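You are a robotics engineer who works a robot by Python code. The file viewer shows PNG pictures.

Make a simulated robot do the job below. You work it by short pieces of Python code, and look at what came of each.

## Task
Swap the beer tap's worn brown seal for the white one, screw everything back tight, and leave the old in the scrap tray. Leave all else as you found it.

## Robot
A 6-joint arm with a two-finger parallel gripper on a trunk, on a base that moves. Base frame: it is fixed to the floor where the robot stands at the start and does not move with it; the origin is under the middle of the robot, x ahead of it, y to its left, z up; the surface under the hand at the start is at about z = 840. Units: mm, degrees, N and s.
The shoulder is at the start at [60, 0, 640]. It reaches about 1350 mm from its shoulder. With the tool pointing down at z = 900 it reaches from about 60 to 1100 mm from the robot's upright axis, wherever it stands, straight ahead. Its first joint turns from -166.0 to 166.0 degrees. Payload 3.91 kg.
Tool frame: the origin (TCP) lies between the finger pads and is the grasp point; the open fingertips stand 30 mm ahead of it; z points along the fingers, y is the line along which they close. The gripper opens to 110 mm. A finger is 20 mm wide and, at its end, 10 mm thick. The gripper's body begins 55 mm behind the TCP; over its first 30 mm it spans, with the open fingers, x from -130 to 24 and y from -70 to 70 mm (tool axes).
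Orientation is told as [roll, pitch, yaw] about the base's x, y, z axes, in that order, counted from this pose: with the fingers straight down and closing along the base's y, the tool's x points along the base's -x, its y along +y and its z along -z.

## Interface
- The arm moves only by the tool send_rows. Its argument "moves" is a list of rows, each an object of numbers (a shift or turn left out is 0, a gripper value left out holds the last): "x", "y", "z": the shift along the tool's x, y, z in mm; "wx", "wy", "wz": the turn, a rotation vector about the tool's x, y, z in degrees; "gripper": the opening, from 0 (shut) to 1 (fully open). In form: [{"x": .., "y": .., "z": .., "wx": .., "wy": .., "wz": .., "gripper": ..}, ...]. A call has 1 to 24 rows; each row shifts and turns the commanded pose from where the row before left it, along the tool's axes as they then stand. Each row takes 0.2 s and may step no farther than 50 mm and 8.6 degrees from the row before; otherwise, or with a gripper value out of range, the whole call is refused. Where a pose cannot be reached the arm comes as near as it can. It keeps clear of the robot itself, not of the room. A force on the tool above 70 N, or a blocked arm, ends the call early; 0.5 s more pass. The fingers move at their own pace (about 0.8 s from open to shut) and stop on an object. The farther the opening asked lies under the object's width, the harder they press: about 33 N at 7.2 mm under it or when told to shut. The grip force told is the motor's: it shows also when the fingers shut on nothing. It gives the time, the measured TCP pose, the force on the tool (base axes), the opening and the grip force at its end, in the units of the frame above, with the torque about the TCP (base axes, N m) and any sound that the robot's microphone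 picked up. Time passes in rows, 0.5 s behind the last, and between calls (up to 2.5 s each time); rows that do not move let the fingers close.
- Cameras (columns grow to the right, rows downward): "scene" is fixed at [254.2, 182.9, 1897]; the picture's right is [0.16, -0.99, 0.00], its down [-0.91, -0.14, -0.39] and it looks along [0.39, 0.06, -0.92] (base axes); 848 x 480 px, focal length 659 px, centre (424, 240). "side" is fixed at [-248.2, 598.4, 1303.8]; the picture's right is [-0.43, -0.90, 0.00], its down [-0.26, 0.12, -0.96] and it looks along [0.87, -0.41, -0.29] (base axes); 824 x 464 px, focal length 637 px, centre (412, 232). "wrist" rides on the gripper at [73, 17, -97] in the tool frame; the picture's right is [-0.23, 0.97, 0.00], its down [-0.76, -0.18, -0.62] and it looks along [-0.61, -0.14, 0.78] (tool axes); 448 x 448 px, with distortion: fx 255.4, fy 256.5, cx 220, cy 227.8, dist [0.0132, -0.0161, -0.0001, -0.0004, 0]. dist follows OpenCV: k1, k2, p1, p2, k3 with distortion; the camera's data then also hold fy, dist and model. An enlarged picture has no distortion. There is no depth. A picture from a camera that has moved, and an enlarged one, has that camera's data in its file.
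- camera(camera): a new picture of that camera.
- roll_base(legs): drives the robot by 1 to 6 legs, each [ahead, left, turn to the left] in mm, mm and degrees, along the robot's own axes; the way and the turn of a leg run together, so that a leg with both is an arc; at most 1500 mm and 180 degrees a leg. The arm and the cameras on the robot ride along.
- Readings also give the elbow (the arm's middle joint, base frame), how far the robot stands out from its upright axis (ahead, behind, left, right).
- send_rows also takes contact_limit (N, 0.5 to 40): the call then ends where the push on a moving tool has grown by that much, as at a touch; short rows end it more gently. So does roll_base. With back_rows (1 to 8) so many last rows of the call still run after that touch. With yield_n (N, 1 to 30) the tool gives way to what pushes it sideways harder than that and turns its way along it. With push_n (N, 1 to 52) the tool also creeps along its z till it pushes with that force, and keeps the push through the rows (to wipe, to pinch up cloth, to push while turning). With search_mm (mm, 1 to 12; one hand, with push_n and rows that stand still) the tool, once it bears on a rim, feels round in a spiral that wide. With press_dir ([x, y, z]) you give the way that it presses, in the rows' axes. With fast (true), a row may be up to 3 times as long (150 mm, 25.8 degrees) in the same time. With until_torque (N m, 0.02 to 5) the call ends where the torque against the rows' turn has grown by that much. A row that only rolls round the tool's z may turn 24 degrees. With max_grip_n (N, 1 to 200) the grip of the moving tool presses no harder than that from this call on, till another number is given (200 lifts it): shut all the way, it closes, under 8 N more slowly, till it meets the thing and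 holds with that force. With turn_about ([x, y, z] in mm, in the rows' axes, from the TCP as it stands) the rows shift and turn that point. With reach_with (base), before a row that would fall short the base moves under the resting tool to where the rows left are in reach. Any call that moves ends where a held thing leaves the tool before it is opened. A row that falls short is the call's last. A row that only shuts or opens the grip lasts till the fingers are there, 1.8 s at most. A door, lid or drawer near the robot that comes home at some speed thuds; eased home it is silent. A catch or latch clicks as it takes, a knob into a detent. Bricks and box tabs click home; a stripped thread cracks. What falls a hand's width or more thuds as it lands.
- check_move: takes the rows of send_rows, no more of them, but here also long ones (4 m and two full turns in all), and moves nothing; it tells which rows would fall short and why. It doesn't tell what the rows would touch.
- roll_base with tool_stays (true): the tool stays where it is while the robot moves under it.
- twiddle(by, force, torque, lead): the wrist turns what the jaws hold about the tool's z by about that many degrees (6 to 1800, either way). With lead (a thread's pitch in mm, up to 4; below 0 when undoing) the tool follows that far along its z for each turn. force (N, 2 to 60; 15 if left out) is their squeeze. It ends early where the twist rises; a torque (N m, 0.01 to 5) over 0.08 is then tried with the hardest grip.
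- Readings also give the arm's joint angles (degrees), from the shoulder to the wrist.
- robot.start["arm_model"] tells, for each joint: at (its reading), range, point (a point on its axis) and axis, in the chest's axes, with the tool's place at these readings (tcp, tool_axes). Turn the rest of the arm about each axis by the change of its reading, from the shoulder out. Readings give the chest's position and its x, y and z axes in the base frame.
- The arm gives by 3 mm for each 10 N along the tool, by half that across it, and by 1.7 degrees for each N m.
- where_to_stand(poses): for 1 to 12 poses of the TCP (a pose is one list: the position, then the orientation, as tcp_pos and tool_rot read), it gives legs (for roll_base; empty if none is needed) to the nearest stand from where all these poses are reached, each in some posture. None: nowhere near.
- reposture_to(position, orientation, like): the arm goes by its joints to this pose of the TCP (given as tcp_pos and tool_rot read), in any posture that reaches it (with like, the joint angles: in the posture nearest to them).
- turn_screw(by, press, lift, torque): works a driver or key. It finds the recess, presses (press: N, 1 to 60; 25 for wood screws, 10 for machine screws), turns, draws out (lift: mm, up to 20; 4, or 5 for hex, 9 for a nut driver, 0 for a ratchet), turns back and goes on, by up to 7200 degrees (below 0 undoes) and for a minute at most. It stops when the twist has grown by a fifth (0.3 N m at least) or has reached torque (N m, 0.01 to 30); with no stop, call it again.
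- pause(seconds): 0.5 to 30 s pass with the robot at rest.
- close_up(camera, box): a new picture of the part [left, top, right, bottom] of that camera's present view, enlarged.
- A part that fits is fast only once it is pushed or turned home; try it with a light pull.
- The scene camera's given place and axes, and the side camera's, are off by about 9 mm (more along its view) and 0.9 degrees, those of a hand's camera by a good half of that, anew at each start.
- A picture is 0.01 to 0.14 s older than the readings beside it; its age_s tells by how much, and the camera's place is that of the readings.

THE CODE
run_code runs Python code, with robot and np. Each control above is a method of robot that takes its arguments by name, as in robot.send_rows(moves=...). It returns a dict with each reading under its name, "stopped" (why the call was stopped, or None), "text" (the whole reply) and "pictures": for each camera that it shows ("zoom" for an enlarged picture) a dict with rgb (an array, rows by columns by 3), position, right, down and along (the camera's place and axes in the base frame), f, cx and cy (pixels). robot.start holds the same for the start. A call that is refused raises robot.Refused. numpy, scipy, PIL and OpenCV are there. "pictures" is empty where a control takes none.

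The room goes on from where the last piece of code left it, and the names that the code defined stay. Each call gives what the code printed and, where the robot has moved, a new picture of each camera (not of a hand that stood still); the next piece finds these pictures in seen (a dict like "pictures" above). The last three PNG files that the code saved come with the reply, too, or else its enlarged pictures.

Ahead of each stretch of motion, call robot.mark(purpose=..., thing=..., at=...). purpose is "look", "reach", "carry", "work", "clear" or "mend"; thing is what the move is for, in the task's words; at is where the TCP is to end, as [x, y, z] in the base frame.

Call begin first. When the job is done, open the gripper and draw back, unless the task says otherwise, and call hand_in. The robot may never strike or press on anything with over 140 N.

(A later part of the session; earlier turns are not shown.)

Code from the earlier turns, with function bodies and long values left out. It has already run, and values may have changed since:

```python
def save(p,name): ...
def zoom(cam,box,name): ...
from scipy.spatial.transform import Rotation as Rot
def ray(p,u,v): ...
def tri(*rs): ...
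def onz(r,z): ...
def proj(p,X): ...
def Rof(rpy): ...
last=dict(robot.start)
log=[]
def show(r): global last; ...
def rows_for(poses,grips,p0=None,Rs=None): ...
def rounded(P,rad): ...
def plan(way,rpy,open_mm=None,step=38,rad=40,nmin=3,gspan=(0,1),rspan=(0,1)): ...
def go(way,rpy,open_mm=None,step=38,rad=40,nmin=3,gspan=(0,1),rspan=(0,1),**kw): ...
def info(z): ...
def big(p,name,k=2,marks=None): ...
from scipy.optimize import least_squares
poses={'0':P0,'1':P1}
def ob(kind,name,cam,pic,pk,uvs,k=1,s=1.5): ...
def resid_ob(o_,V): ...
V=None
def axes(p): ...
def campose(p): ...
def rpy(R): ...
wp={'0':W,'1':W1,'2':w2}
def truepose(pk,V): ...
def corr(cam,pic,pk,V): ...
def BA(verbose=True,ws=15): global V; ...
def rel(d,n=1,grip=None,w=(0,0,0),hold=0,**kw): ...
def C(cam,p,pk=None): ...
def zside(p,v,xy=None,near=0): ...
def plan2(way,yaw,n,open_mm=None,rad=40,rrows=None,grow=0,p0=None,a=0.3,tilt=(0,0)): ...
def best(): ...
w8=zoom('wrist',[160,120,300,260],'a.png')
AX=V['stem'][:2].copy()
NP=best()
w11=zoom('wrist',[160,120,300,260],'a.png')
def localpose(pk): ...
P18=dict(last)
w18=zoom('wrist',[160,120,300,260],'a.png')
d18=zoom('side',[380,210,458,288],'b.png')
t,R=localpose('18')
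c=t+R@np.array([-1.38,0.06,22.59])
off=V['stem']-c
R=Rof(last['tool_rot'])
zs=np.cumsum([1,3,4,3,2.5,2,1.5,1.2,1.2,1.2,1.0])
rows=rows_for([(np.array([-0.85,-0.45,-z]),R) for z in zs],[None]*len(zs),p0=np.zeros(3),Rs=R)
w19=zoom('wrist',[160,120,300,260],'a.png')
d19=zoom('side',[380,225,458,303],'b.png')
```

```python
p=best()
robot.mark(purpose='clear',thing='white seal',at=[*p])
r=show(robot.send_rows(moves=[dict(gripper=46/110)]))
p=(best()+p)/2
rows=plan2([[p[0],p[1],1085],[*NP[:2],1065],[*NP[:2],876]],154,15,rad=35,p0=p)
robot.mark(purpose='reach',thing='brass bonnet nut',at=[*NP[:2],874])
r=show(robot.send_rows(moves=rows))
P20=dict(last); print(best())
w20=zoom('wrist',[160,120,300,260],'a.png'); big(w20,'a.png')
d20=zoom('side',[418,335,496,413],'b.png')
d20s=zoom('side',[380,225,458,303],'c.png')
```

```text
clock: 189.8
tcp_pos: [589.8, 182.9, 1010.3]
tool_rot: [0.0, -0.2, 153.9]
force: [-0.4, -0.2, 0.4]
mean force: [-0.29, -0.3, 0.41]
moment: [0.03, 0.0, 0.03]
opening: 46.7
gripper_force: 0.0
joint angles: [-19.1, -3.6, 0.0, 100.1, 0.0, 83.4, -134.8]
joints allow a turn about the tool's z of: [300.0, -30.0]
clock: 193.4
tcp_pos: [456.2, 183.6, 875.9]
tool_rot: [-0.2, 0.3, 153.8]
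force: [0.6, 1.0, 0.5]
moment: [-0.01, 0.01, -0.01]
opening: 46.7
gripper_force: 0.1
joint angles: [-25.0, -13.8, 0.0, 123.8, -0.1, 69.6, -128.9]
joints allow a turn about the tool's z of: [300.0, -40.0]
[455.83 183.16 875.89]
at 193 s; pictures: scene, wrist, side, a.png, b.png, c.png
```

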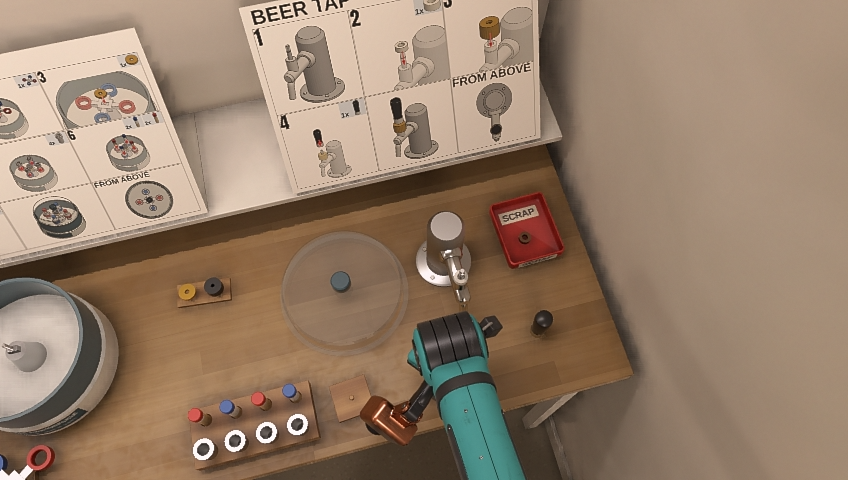

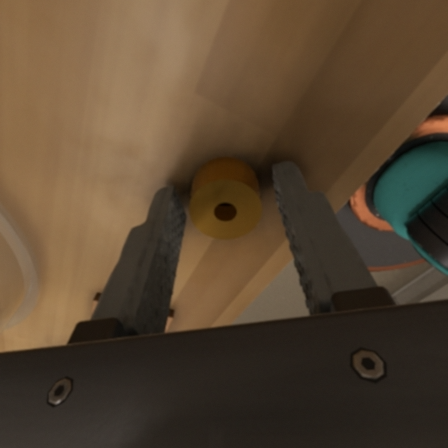

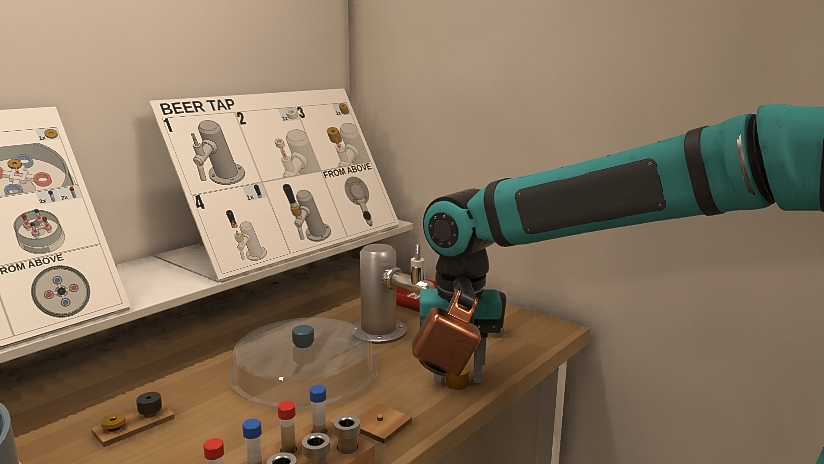

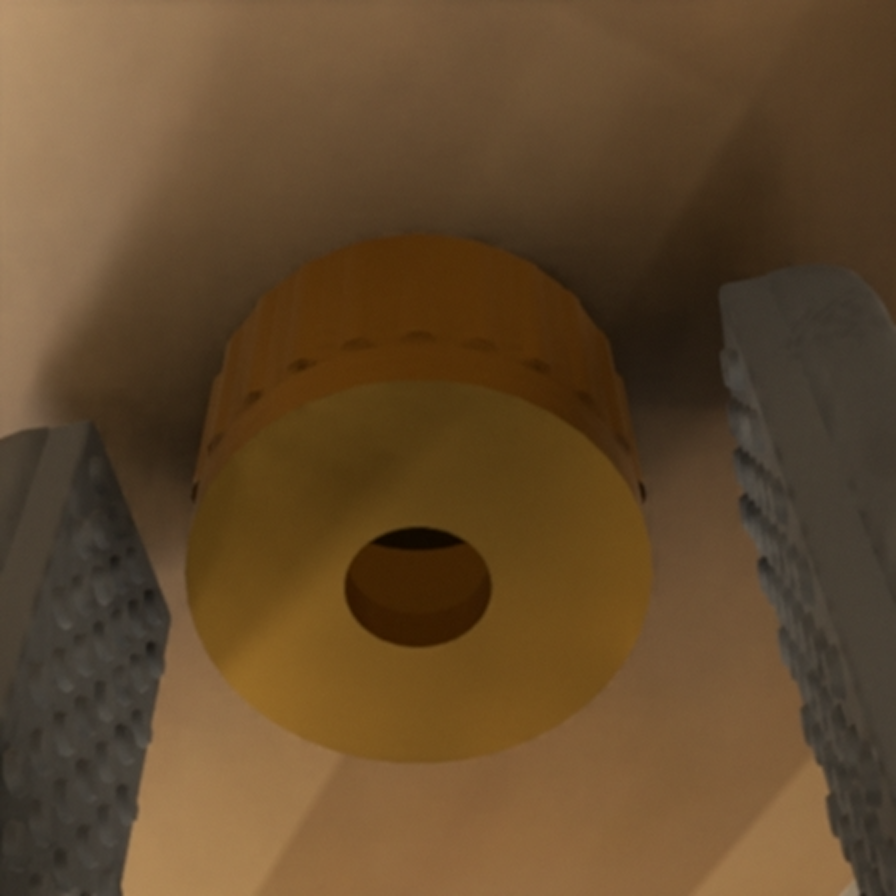

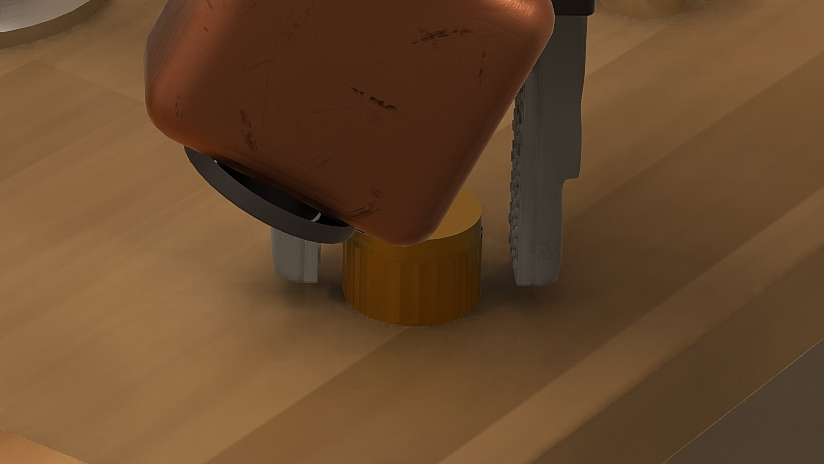

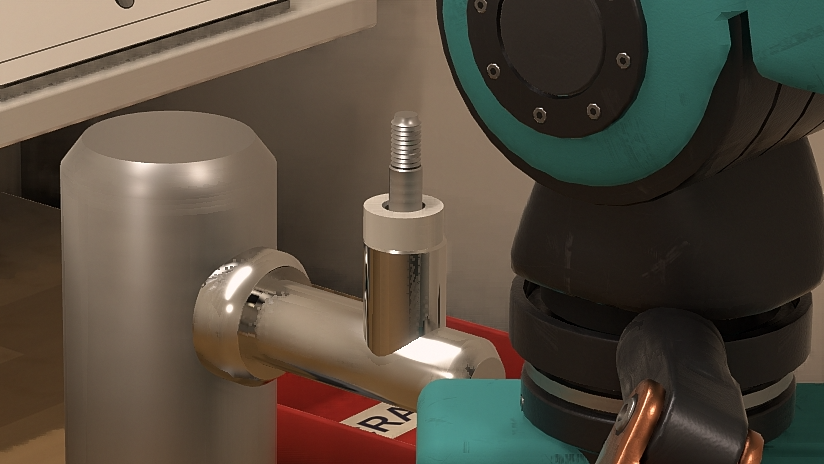

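```python
def toolcam(p): return corr('wrist',{a:b for a,b in p.items() if a!='rgb'},(np.zeros(3),np.eye(3)),V)
def fitcirc(p,uvs,rad=None,z=None,k=2,z0=12):
    q=toolcam(p); rs=[ray(q,u/k,v/k) for u,v in uvs]
    def f(x):
        zz,rr=(x[2],rad) if z is None else (z,x[2])
        return [np.linalg.norm(onz(r_,zz)[:2]-x[:2])-rr for r_ in rs]
    s=least_squares(f,[0,0,z0 if z is None else 14]); return s.x,np.abs(s.fun).max().round(3)
print('w8',fitcirc(w8,[(188,595),(667,585),(428,393),(345,772),(510,769),(255,460),(600,460)],16.34))
print('w11',fitcirc(w11,[(195,565),(658,560),(427,371),(427,755)],16.34))
print('w20',fitcirc(w20,[(186,573),(652,570),(418,380),(419,763)],16.34))
```

```text
w8 (array([ 0.42, -0.04, 10.4 ]), np.float64(0.225))
w11 (array([ 0.32, -0.05, 13.75]), np.float64(0.074))
w20 (array([ 0.25, -0.61, 13.  ]), np.float64(0.029))
at 193 s; pictures: none, as the robot has not moved
```

```python
R=Rof(last['tool_rot']); wv=Rot.from_matrix(R.T@Rof([0,0,153.8])).as_rotvec(degrees=True)
r=show(robot.send_rows(moves=[dict(x=0.25,y=-0.6,z=2.0,wx=wv[0],wy=wv[1]),dict(x=0),dict(gripper=0)],max_grip_n=200))
w21=zoom('wrist',[160,120,300,260],'c.png'); big(w21,'c.png')
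p=best(); print(p)
if abs(r['opening']-31.7)<1.2:
    robot.mark(purpose='carry',thing='brass bonnet nut onto the tap',at=[*AX,1010])
    rows=plan2([[p[0],p[1],1075],[*AX,1085],[*AX,1052]],154,13,rad=55,p0=p)
    r=show(robot.send_rows(moves=rows))
    P22=dict(last); print(best())
    w22=zoom('wrist',[160,120,300,260],'a.png'); big(w22,'a.png')
    d22=zoom('side',[380,210,458,288],'b.png'); big(d22,'b.png')
```

```text
clock: 194.7
tcp_pos: [456.9, 185.0, 875.5]
tool_rot: [0.2, -0.2, 153.9]
force: [0.5, 0.1, 0.3]
mean force: [0.33, 0.04, 0.16]
moment: [0.02, -0.03, -0.02]
opening: 31.7
gripper_force: 33.0
joint angles: [-25.0, -13.5, 0.0, 123.8, 0.0, 69.9, -128.9]
joints allow a turn about the tool's z of: [300.0, -40.0]
[456.71 184.39 875.12]
clock: 197.9
tcp_pos: [586.4, 182.4, 1052.5]
tool_rot: [-0.2, 0.2, 153.9]
force: [0.0, -0.4, -1.2]
moment: [0.0, 0.0, 0.0]
opening: 31.7
gripper_force: 33.5
joint angles: [-19.3, -4.0, 0.0, 96.3, 0.0, 87.3, -134.6]
joints allow a turn about the tool's z of: [300.0, -30.0]
[ 585.54  183.08 1051.69]
at 198 s; pictures: scene, wrist, side, c.png, a.png, b.png
```

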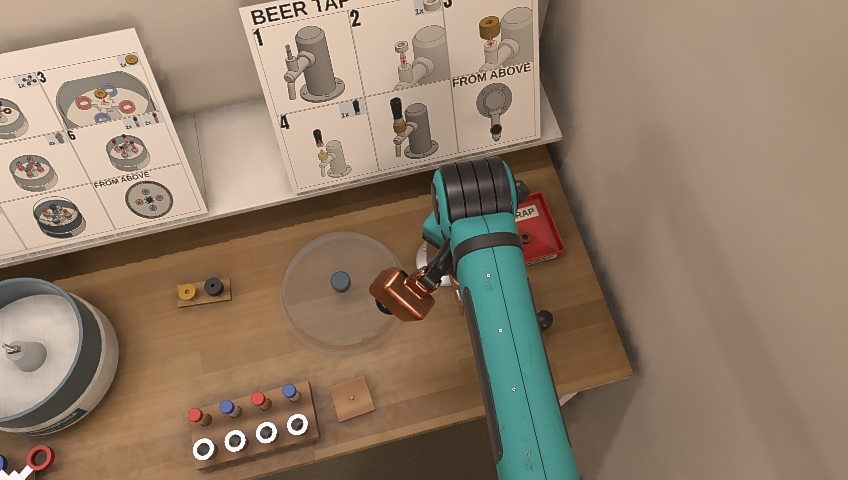

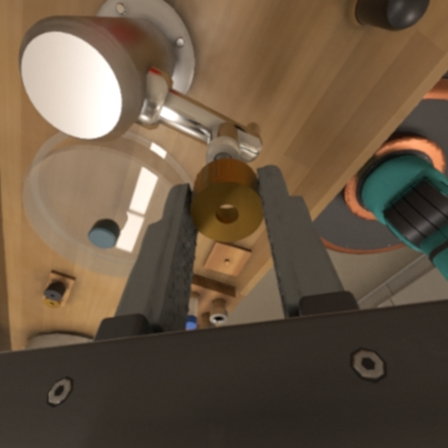

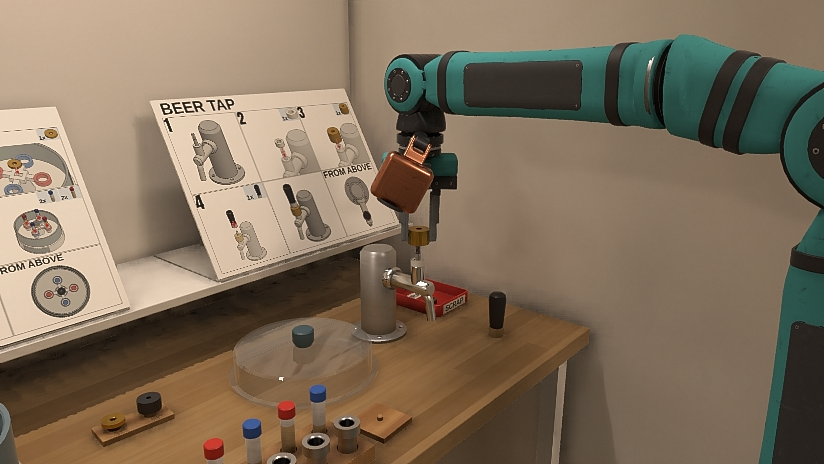

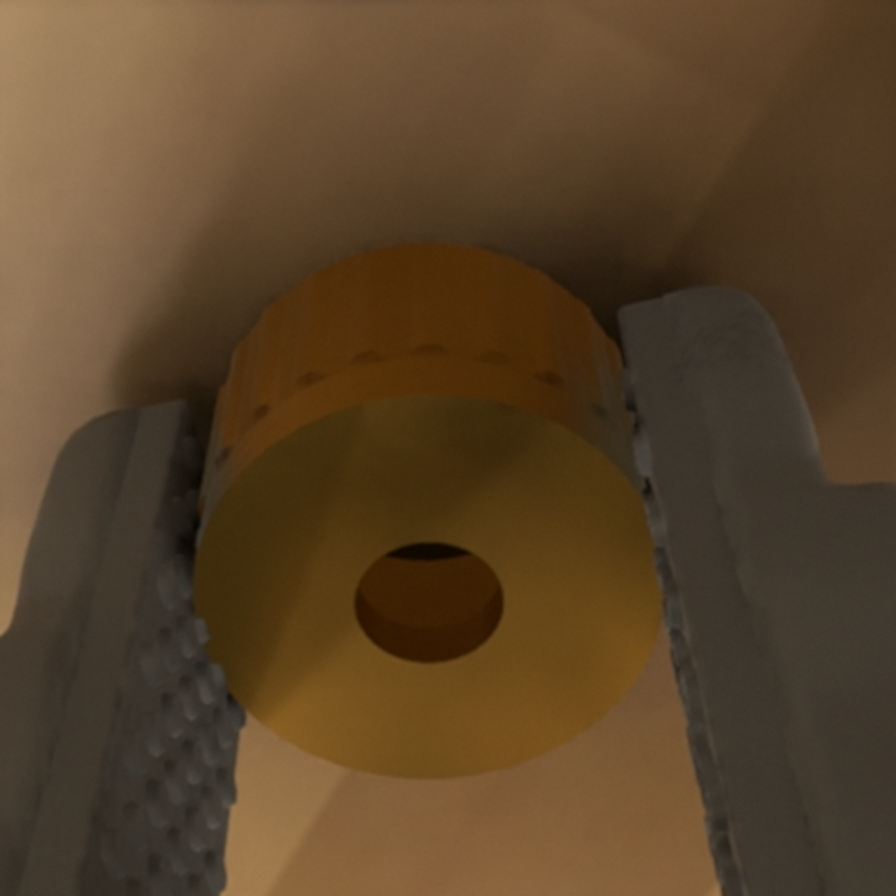

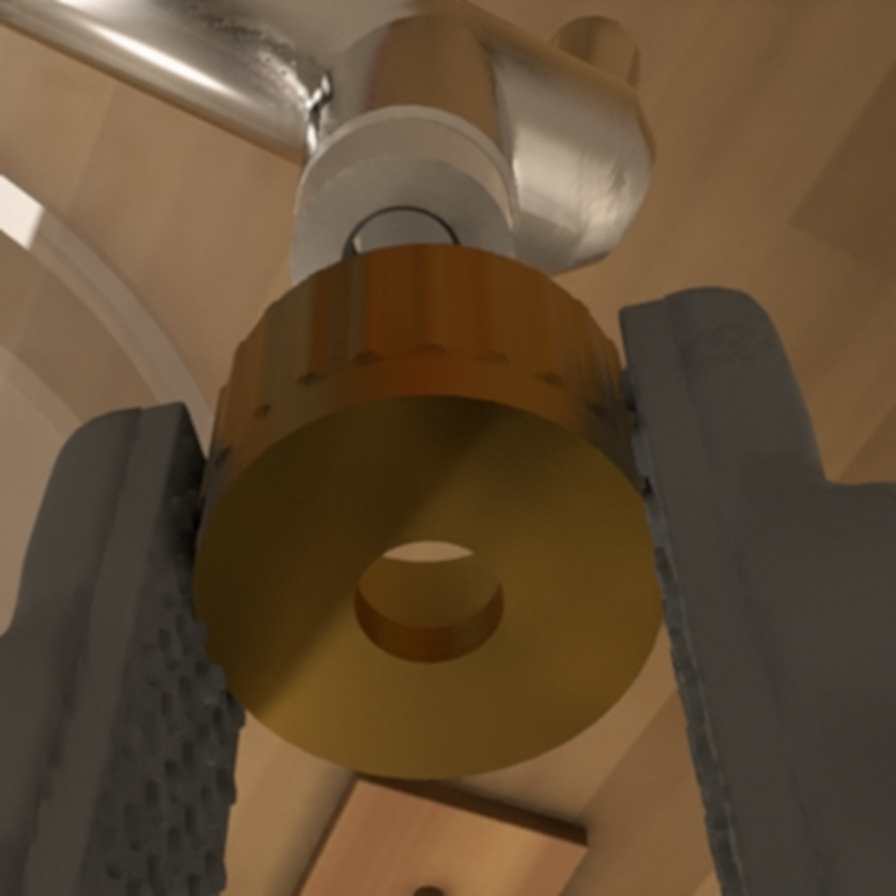

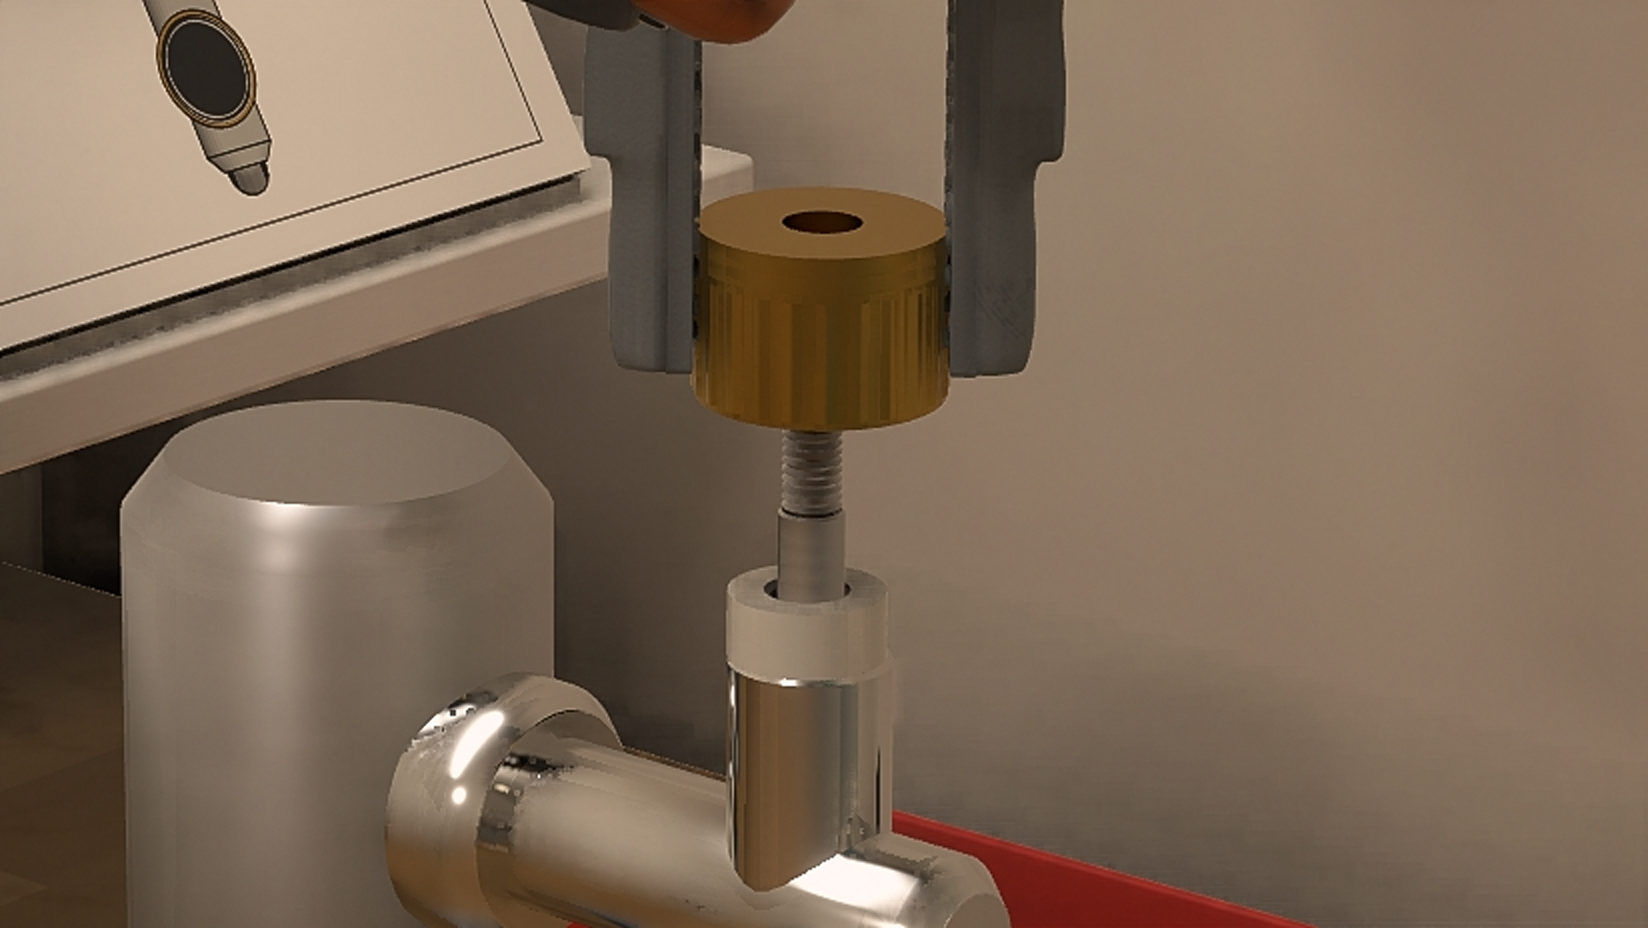

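```python
poses['22']=P22; wp['22']=w22
ob('circ','neck','wrist',w22,'22',[(409,118)],2,1)
ob('fin',(-1,-1),'side',d22,'22',(690,373),2);ob('fin',(-1,1),'side',d22,'22',(951,377),2)
t,R=localpose('22'); nt=fitcirc(w22,[(194,588),(663,585),(429,395),(429,778)],16.34); print(nt)
c=t+R@nt[0]; print('nut',c,'side px',2*proj(C('side',d22),c),'offset',V['stem']-c)
c2=tri(ray(C('side',d22),823/2,222/2),ray(C('wrist',w22,'22'),429.5/2,602.5/2));print(c2)
NT=nt[0]
off=V['stem']-(c+c2[0])/2
r=rel([off[0],off[1],-14],n=4,w=(0.1,-0.1,0))
P23=dict(last); print(best())
w23=zoom('wrist',[160,120,300,260],'a.png'); big(w23,'a.png')
d23=zoom('side',[380,210,458,288],'b.png'); big(d23,'b.png')
```

```text
true [ 585.91  183.72 1051.69] [ -0.18   0.17 153.87] cost 2.6875889324931803
(array([-0.28, -0.06, 11.72]), np.float64(0.036))
nut [ 585.74  183.91 1039.97] side px [822.51 218.97] offset [  2.84  -0.17 -26.23]
(array([ 585.54,  183.91, 1039.6 ]), [0.01, 0.01])
clock: 199.1
tcp_pos: [589.7, 183.8, 1038.3]
tool_rot: [-0.2, 0.2, 153.9]
force: [0.3, 0.4, -0.7]
moment: [0.0, 0.0, 0.0]
opening: 31.7
gripper_force: 32.7
joint angles: [-19.2, -3.8, 0.0, 97.5, 0.0, 85.9, -134.7]
joints allow a turn about the tool's z of: [300.0, -30.0]
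[ 589.48  183.44 1038.46]
at 199 s; pictures: scene, wrist, side, a.png, b.png
```

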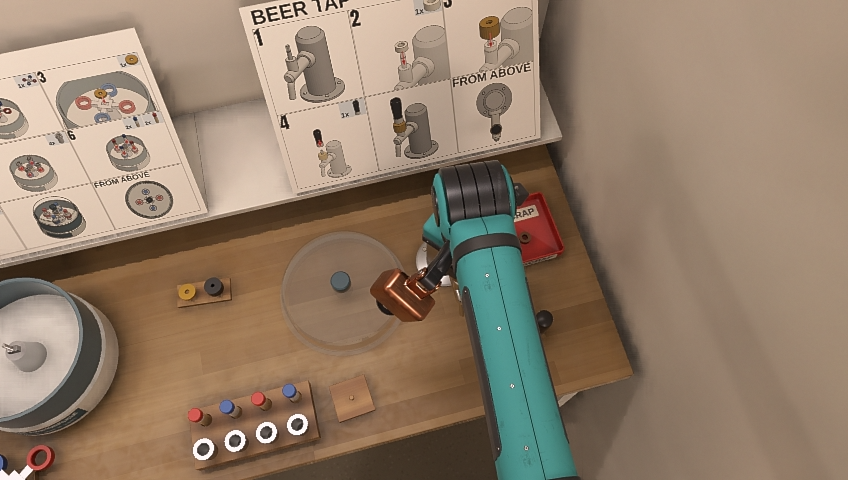

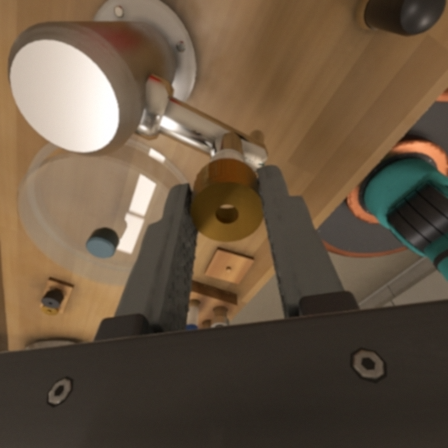

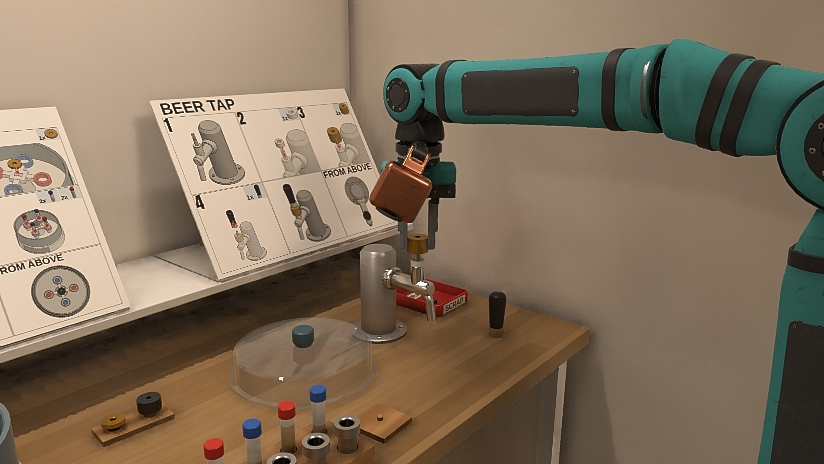

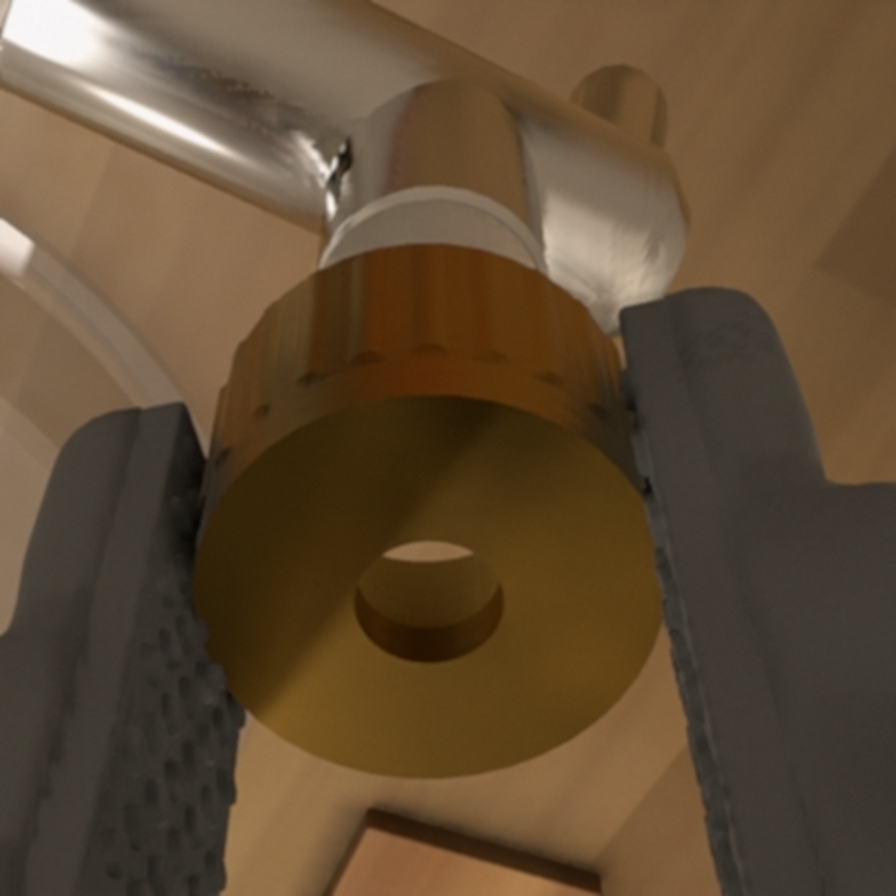

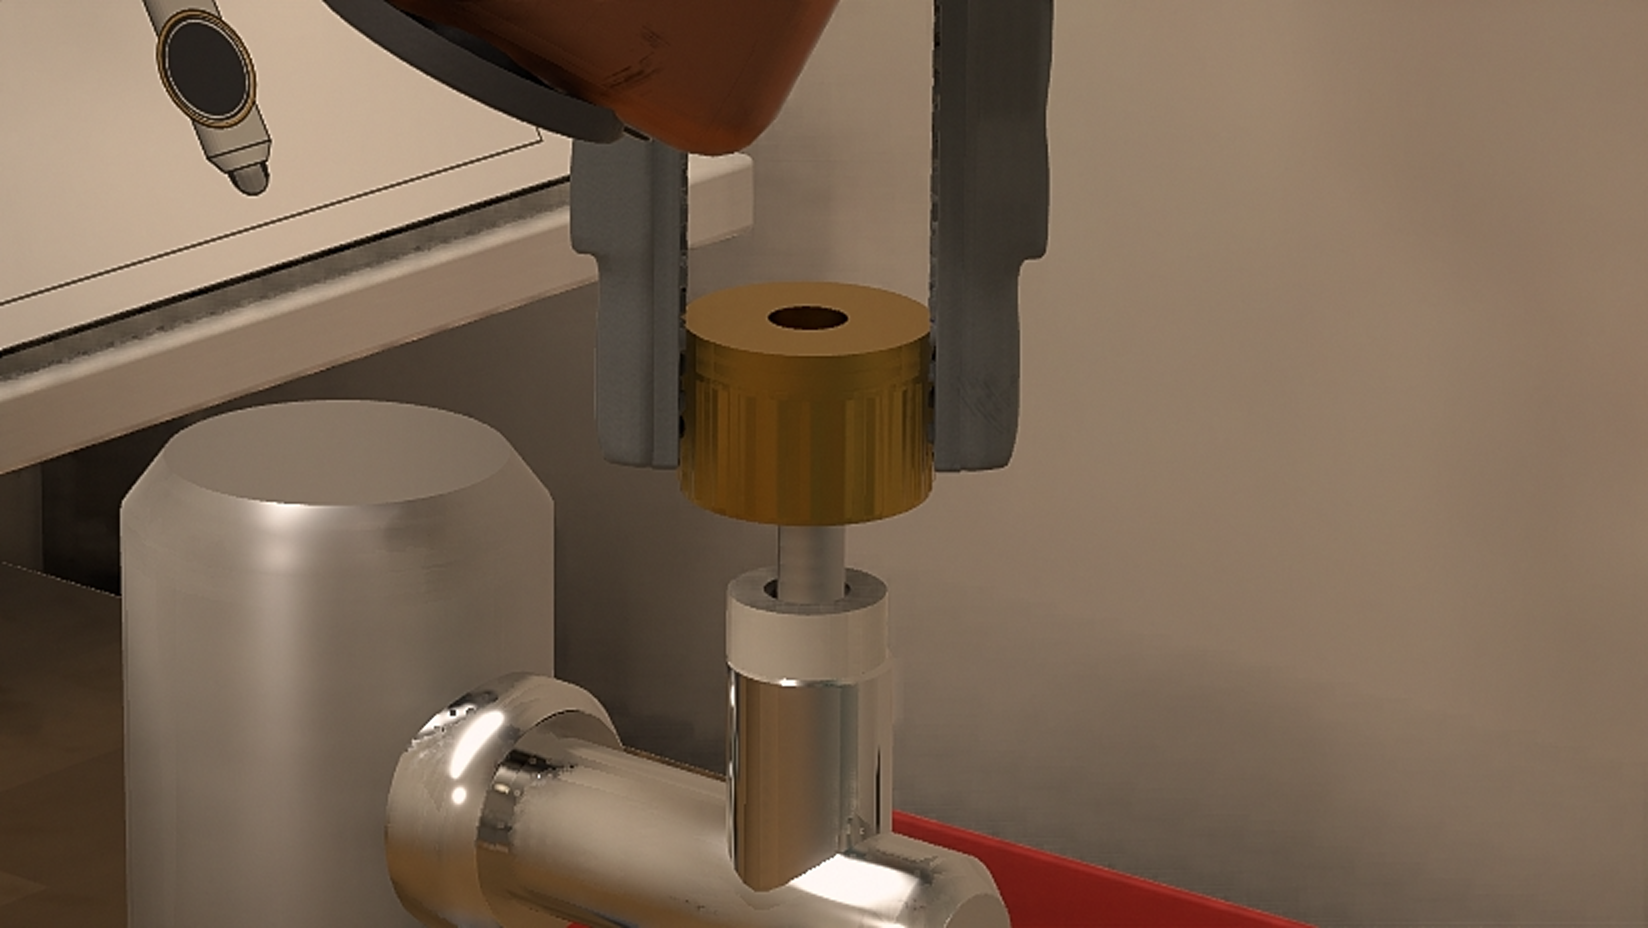

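```python
poses['23']=P23; wp['23']=w23
ob('circ','neck','wrist',w23,'23',[(432,198)],2,1)
ob('fin',(-1,-1),'side',d23,'23',(677,468),2);ob('fin',(-1,1),'side',d23,'23',(937,472),2)
t,R=localpose('23'); c=t+R@NT; off=V['stem']-c; print('offset',off,2*proj(C('side',d23),c))
zs=np.cumsum([2,3,3,3,3,3,3,2,2,1.5,1.5,1.5,1.5,1.5,1.5])
rows=rows_for([(np.array([off[0],off[1],-z]),R) for z in zs],[None]*len(zs),p0=np.zeros(3),Rs=R)
r=show(robot.send_rows(moves=rows,contact_limit=6))
P24=dict(last); print(best())
w24=zoom('wrist',[160,120,300,260],'a.png'); big(w24,'a.png')
d24=zoom('side',[380,225,458,303],'b.png'); big(d24,'b.png')
```

```text
true [ 589.07  184.04 1038.06] [ -0.25   0.19 153.89] cost 1.0867089560373782
offset [ -0.33  -0.51 -12.59] [808.64 313.87]
clock: 202.5
tcp_pos: [590.3, 184.2, 1009.9]
tool_rot: [0.1, 0.0, 153.8]
force: [0.9, -1.0, 1.5]
moment: [-0.09, 0.09, -0.03]
opening: 31.7
gripper_force: 33.1
joint angles: [-19.2, -3.7, 0.0, 100.3, -0.1, 83.2, -134.7]
joints allow a turn about the tool's z of: [300.0, -30.0]
stopped in row 15: the force on the tool changed by as much as was asked; the commanded pose now lies on the row's line, as far along as the tool got
[ 589.9   184.   1009.93]
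at 203 s; pictures: scene, wrist, side, a.png, b.png
```

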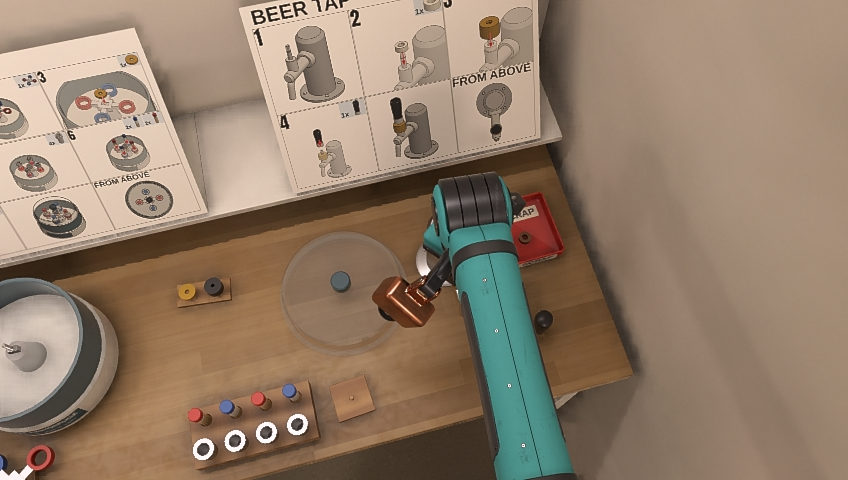

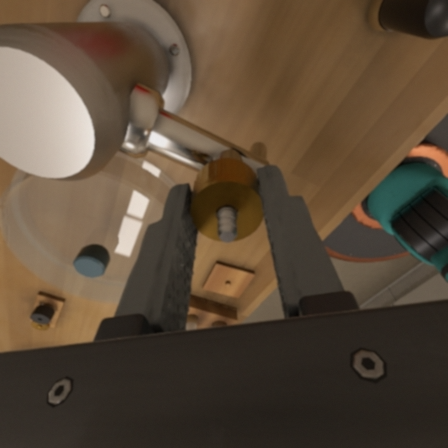

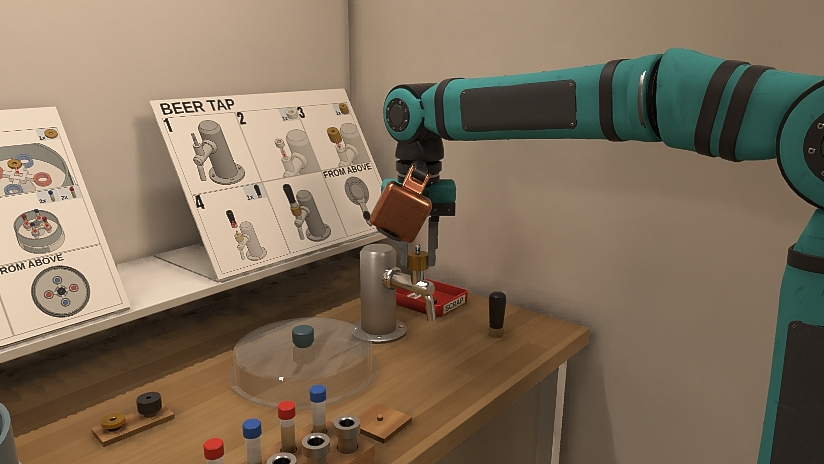

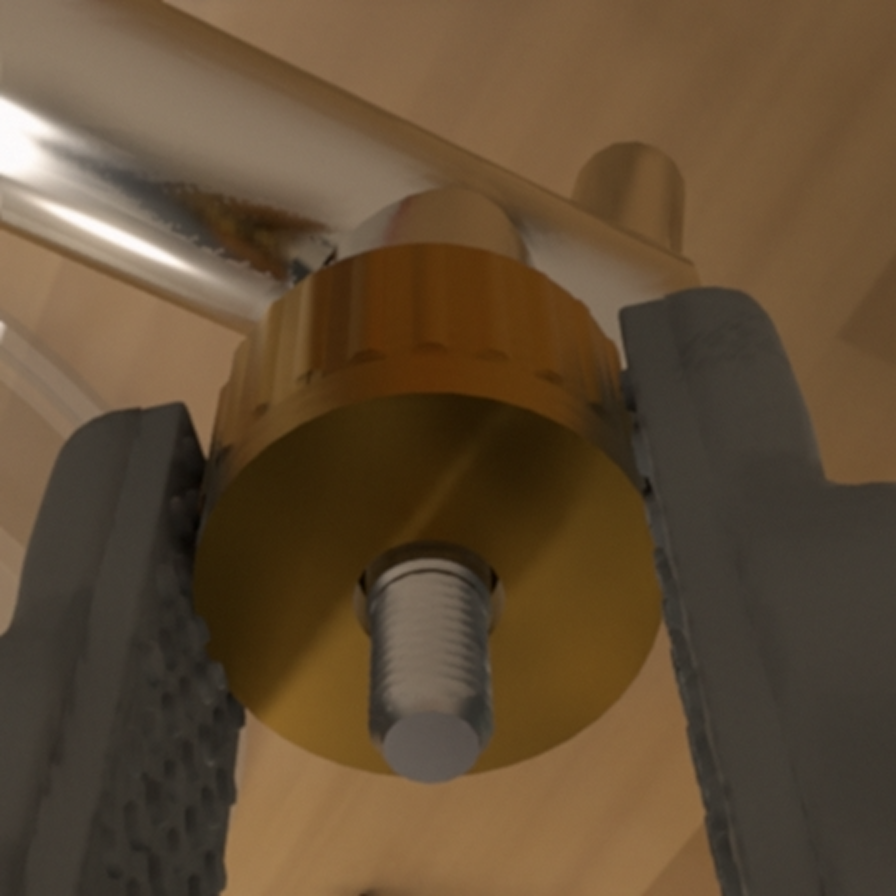

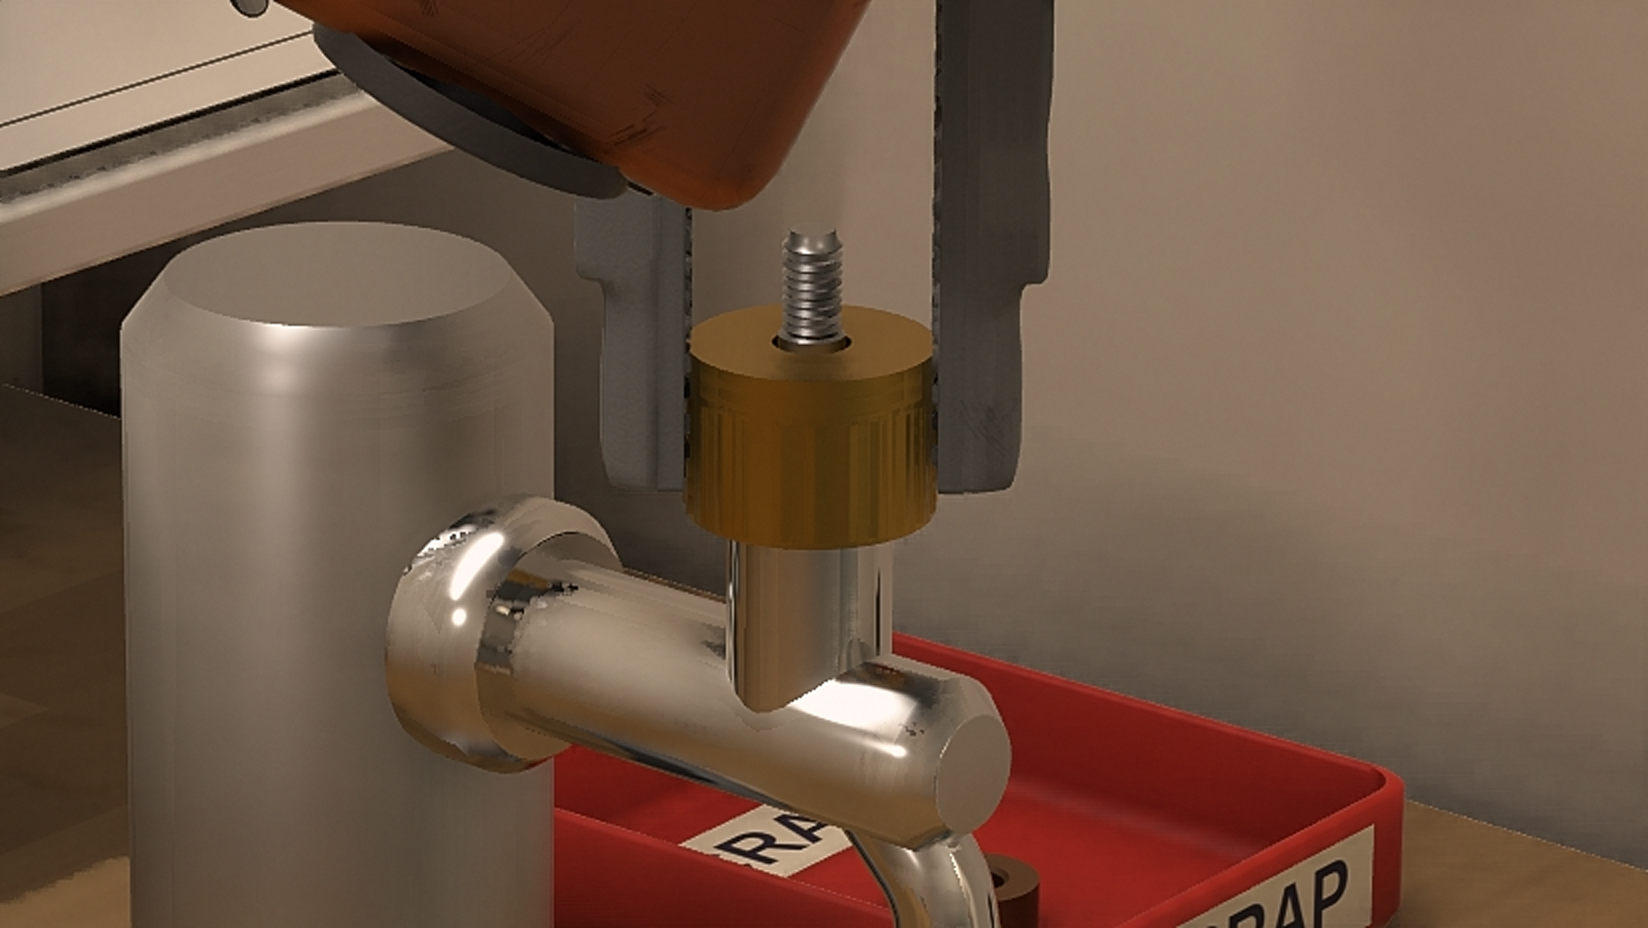

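```python
robot.mark(purpose='work',thing='screw the brass bonnet nut tight',at=[*AX,1006])
rows=[dict(wz=float(a)) for a in [6,12,18]+[22]*10+[16,8]]
r=show(robot.send_rows(moves=rows,push_n=4,until_torque=0.15))
print(best())
w25=zoom('wrist',[160,120,300,260],'a.png'); big(w25,'a.png')
d25=zoom('side',[380,225,458,303],'b.png'); big(d25,'b.png')
```

```text
clock: 206.8
tcp_pos: [588.6, 183.7, 1009.4]
tool_rot: [0.2, 0.3, -126.0]
force: [-0.6, 1.0, 2.7]
moment: [0.03, 0.0, 0.05]
opening: 31.7
gripper_force: 32.7
joint angles: [-19.2, -3.8, 0.0, 100.5, 0.0, 82.9, 145.2]
joints allow a turn about the tool's z of: [20.0, -310.0]
[ 588.89  183.97 1009.48]
at 207 s; pictures: scene, wrist, side, a.png, b.png
```

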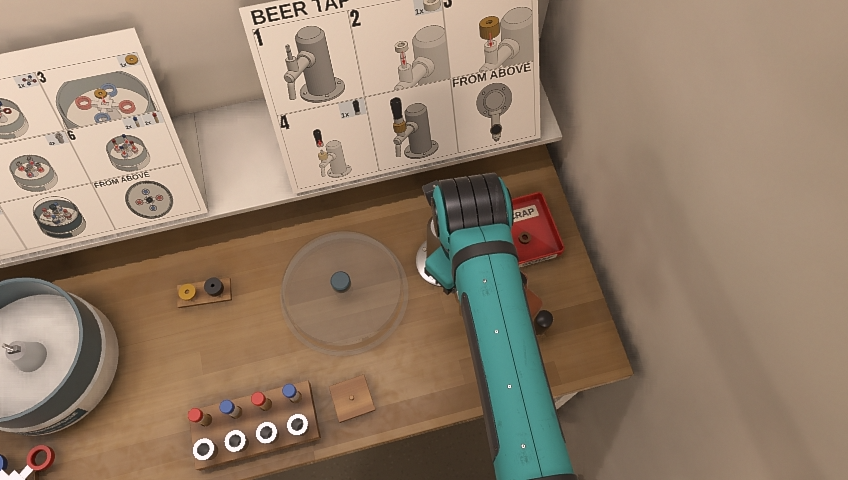

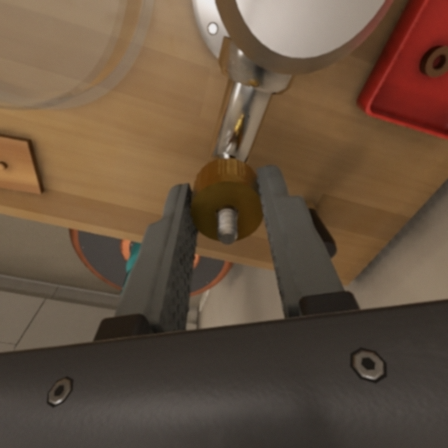

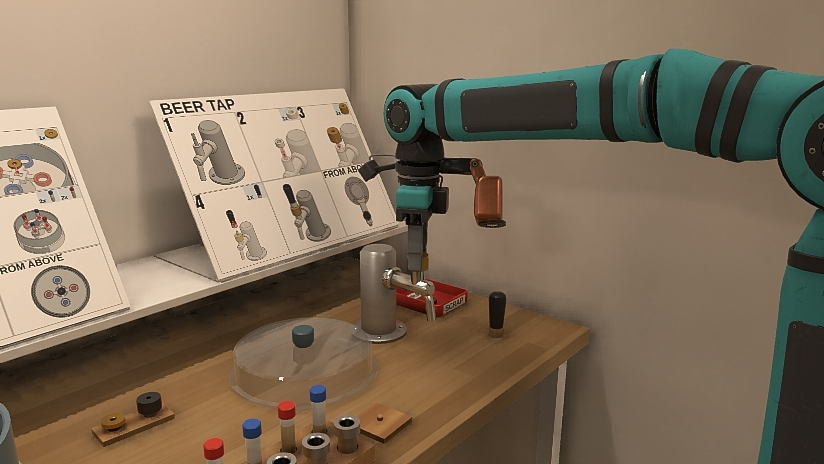

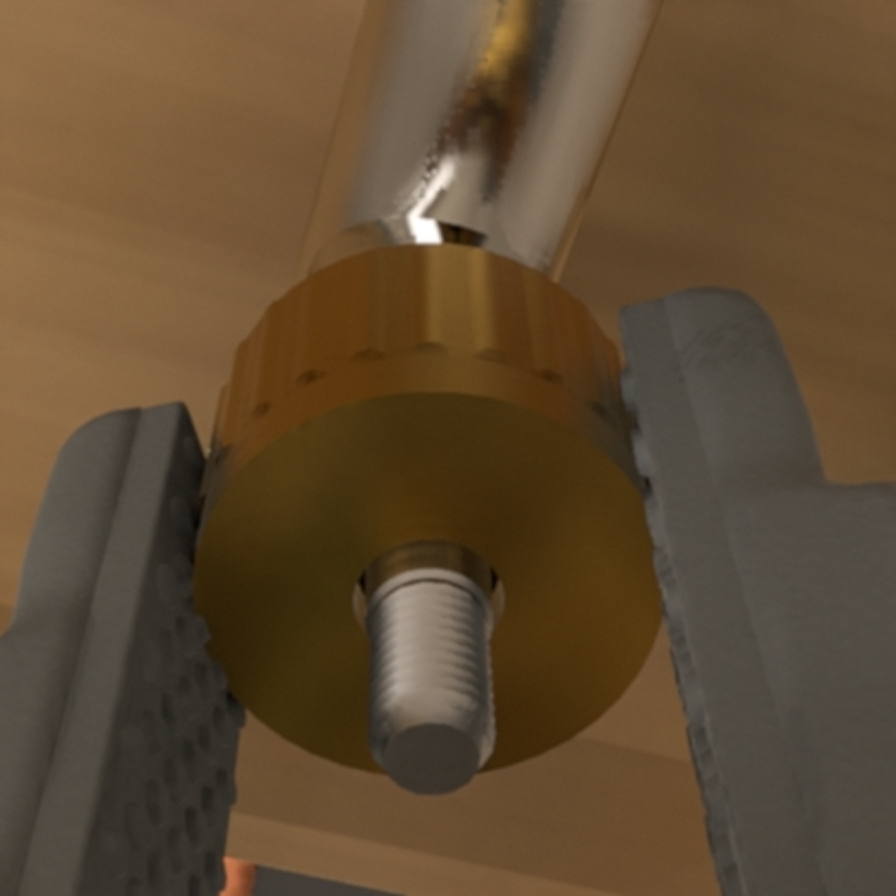

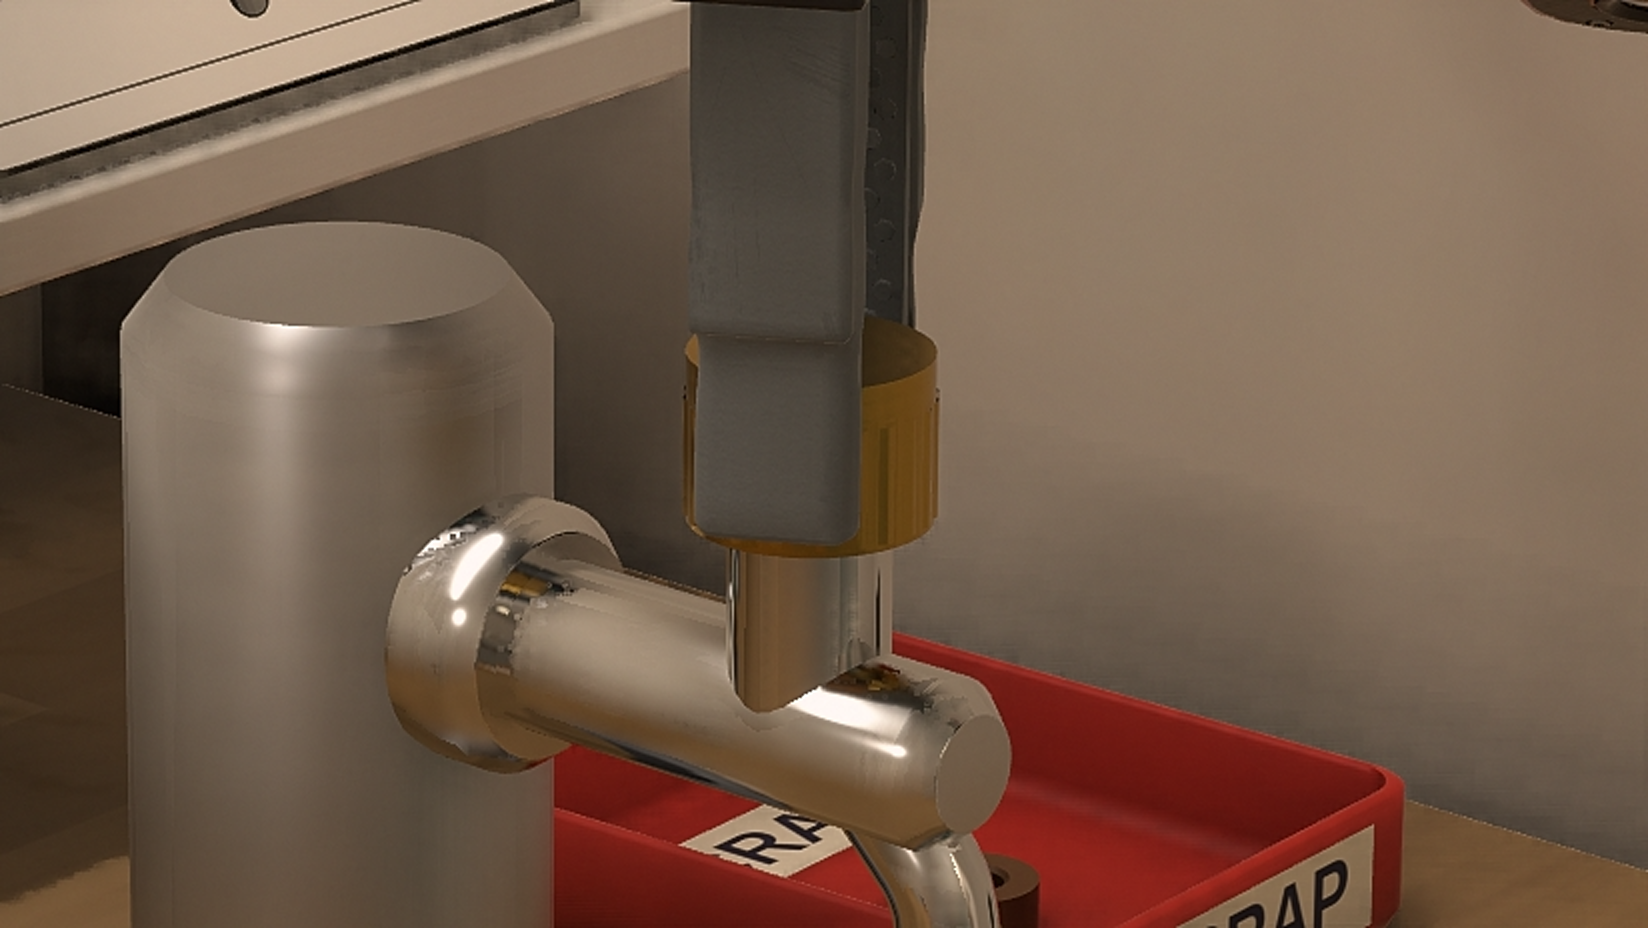

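```python
def prof(total,mx=22):
    s=np.sign(total); total=abs(total); n=3
    while True:
        w=np.minimum(1,np.minimum(np.arange(1,n+1),np.arange(n,0,-1))/2.5); w=w/w.sum()*total
        if w.max()<=mx: return [dict(wz=float(s*a)) for a in w]
        n+=1
def brief(r):
    global last
    last=r; log.append({k:v for k,v in r.items() if k!='pictures'})
    print(r['clock'],r['tcp_pos'],r['tool_rot'],'F',r['force'],'M',r['moment'],'open',r['opening'],r['gripper_force'],'j7',r['joint angles'][-1],r['stopped'],[l for l in r['text'].split('\n') if 'sound' in l or 'heard' in l]); return r
def regrip(back,op,grip=200):
    return brief(robot.send_rows(moves=[dict(gripper=op/110)]+prof(-back,24)+[dict(x=0),dict(gripper=0)],max_grip_n=grip))
for i in range(2):
    r=regrip(280,42)
    if r['stopped'] or np.linalg.norm(r['force'])>12: break
    r=brief(robot.send_rows(moves=prof(280),push_n=3,until_torque=0.15))
    if r['stopped'] or np.linalg.norm(r['force'])>15: break
w26=zoom('wrist',[160,120,300,260],'a.png'); big(w26,'a.png')
d26=zoom('side',[380,225,458,303],'b.png'); big(d26,'b.png')
```

```text
212.1 [588.7, 183.6, 1008.6] [-0.3, 0.1, 154.4] F [-0.1, -3.1, 0.8] M [0.03, -0.03, 0.0] open 32.3 32.9 j7 -135.3 None []
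216.4 [589.6, 184.7, 1007.1] [0.1, 0.2, -125.6] F [0.0, -1.8, 0.9] M [-0.07, -0.07, 0.03] open 32.2 33.5 j7 144.9 None []
220.7 [588.3, 183.4, 1005.7] [-0.1, 0.0, 154.1] F [-2.4, -1.9, 0.7] M [-0.19, 0.04, -0.03] open 32.3 33.0 j7 -135.0 None []
225.1 [588.5, 183.8, 1004.4] [0.2, 0.1, -125.9] F [-4.6, -3.2, -0.2] M [-0.04, -0.09, 0.05] open 32.3 32.9 j7 145.2 None []
at 225 s; pictures: scene, wrist, side, a.png, b.png
```

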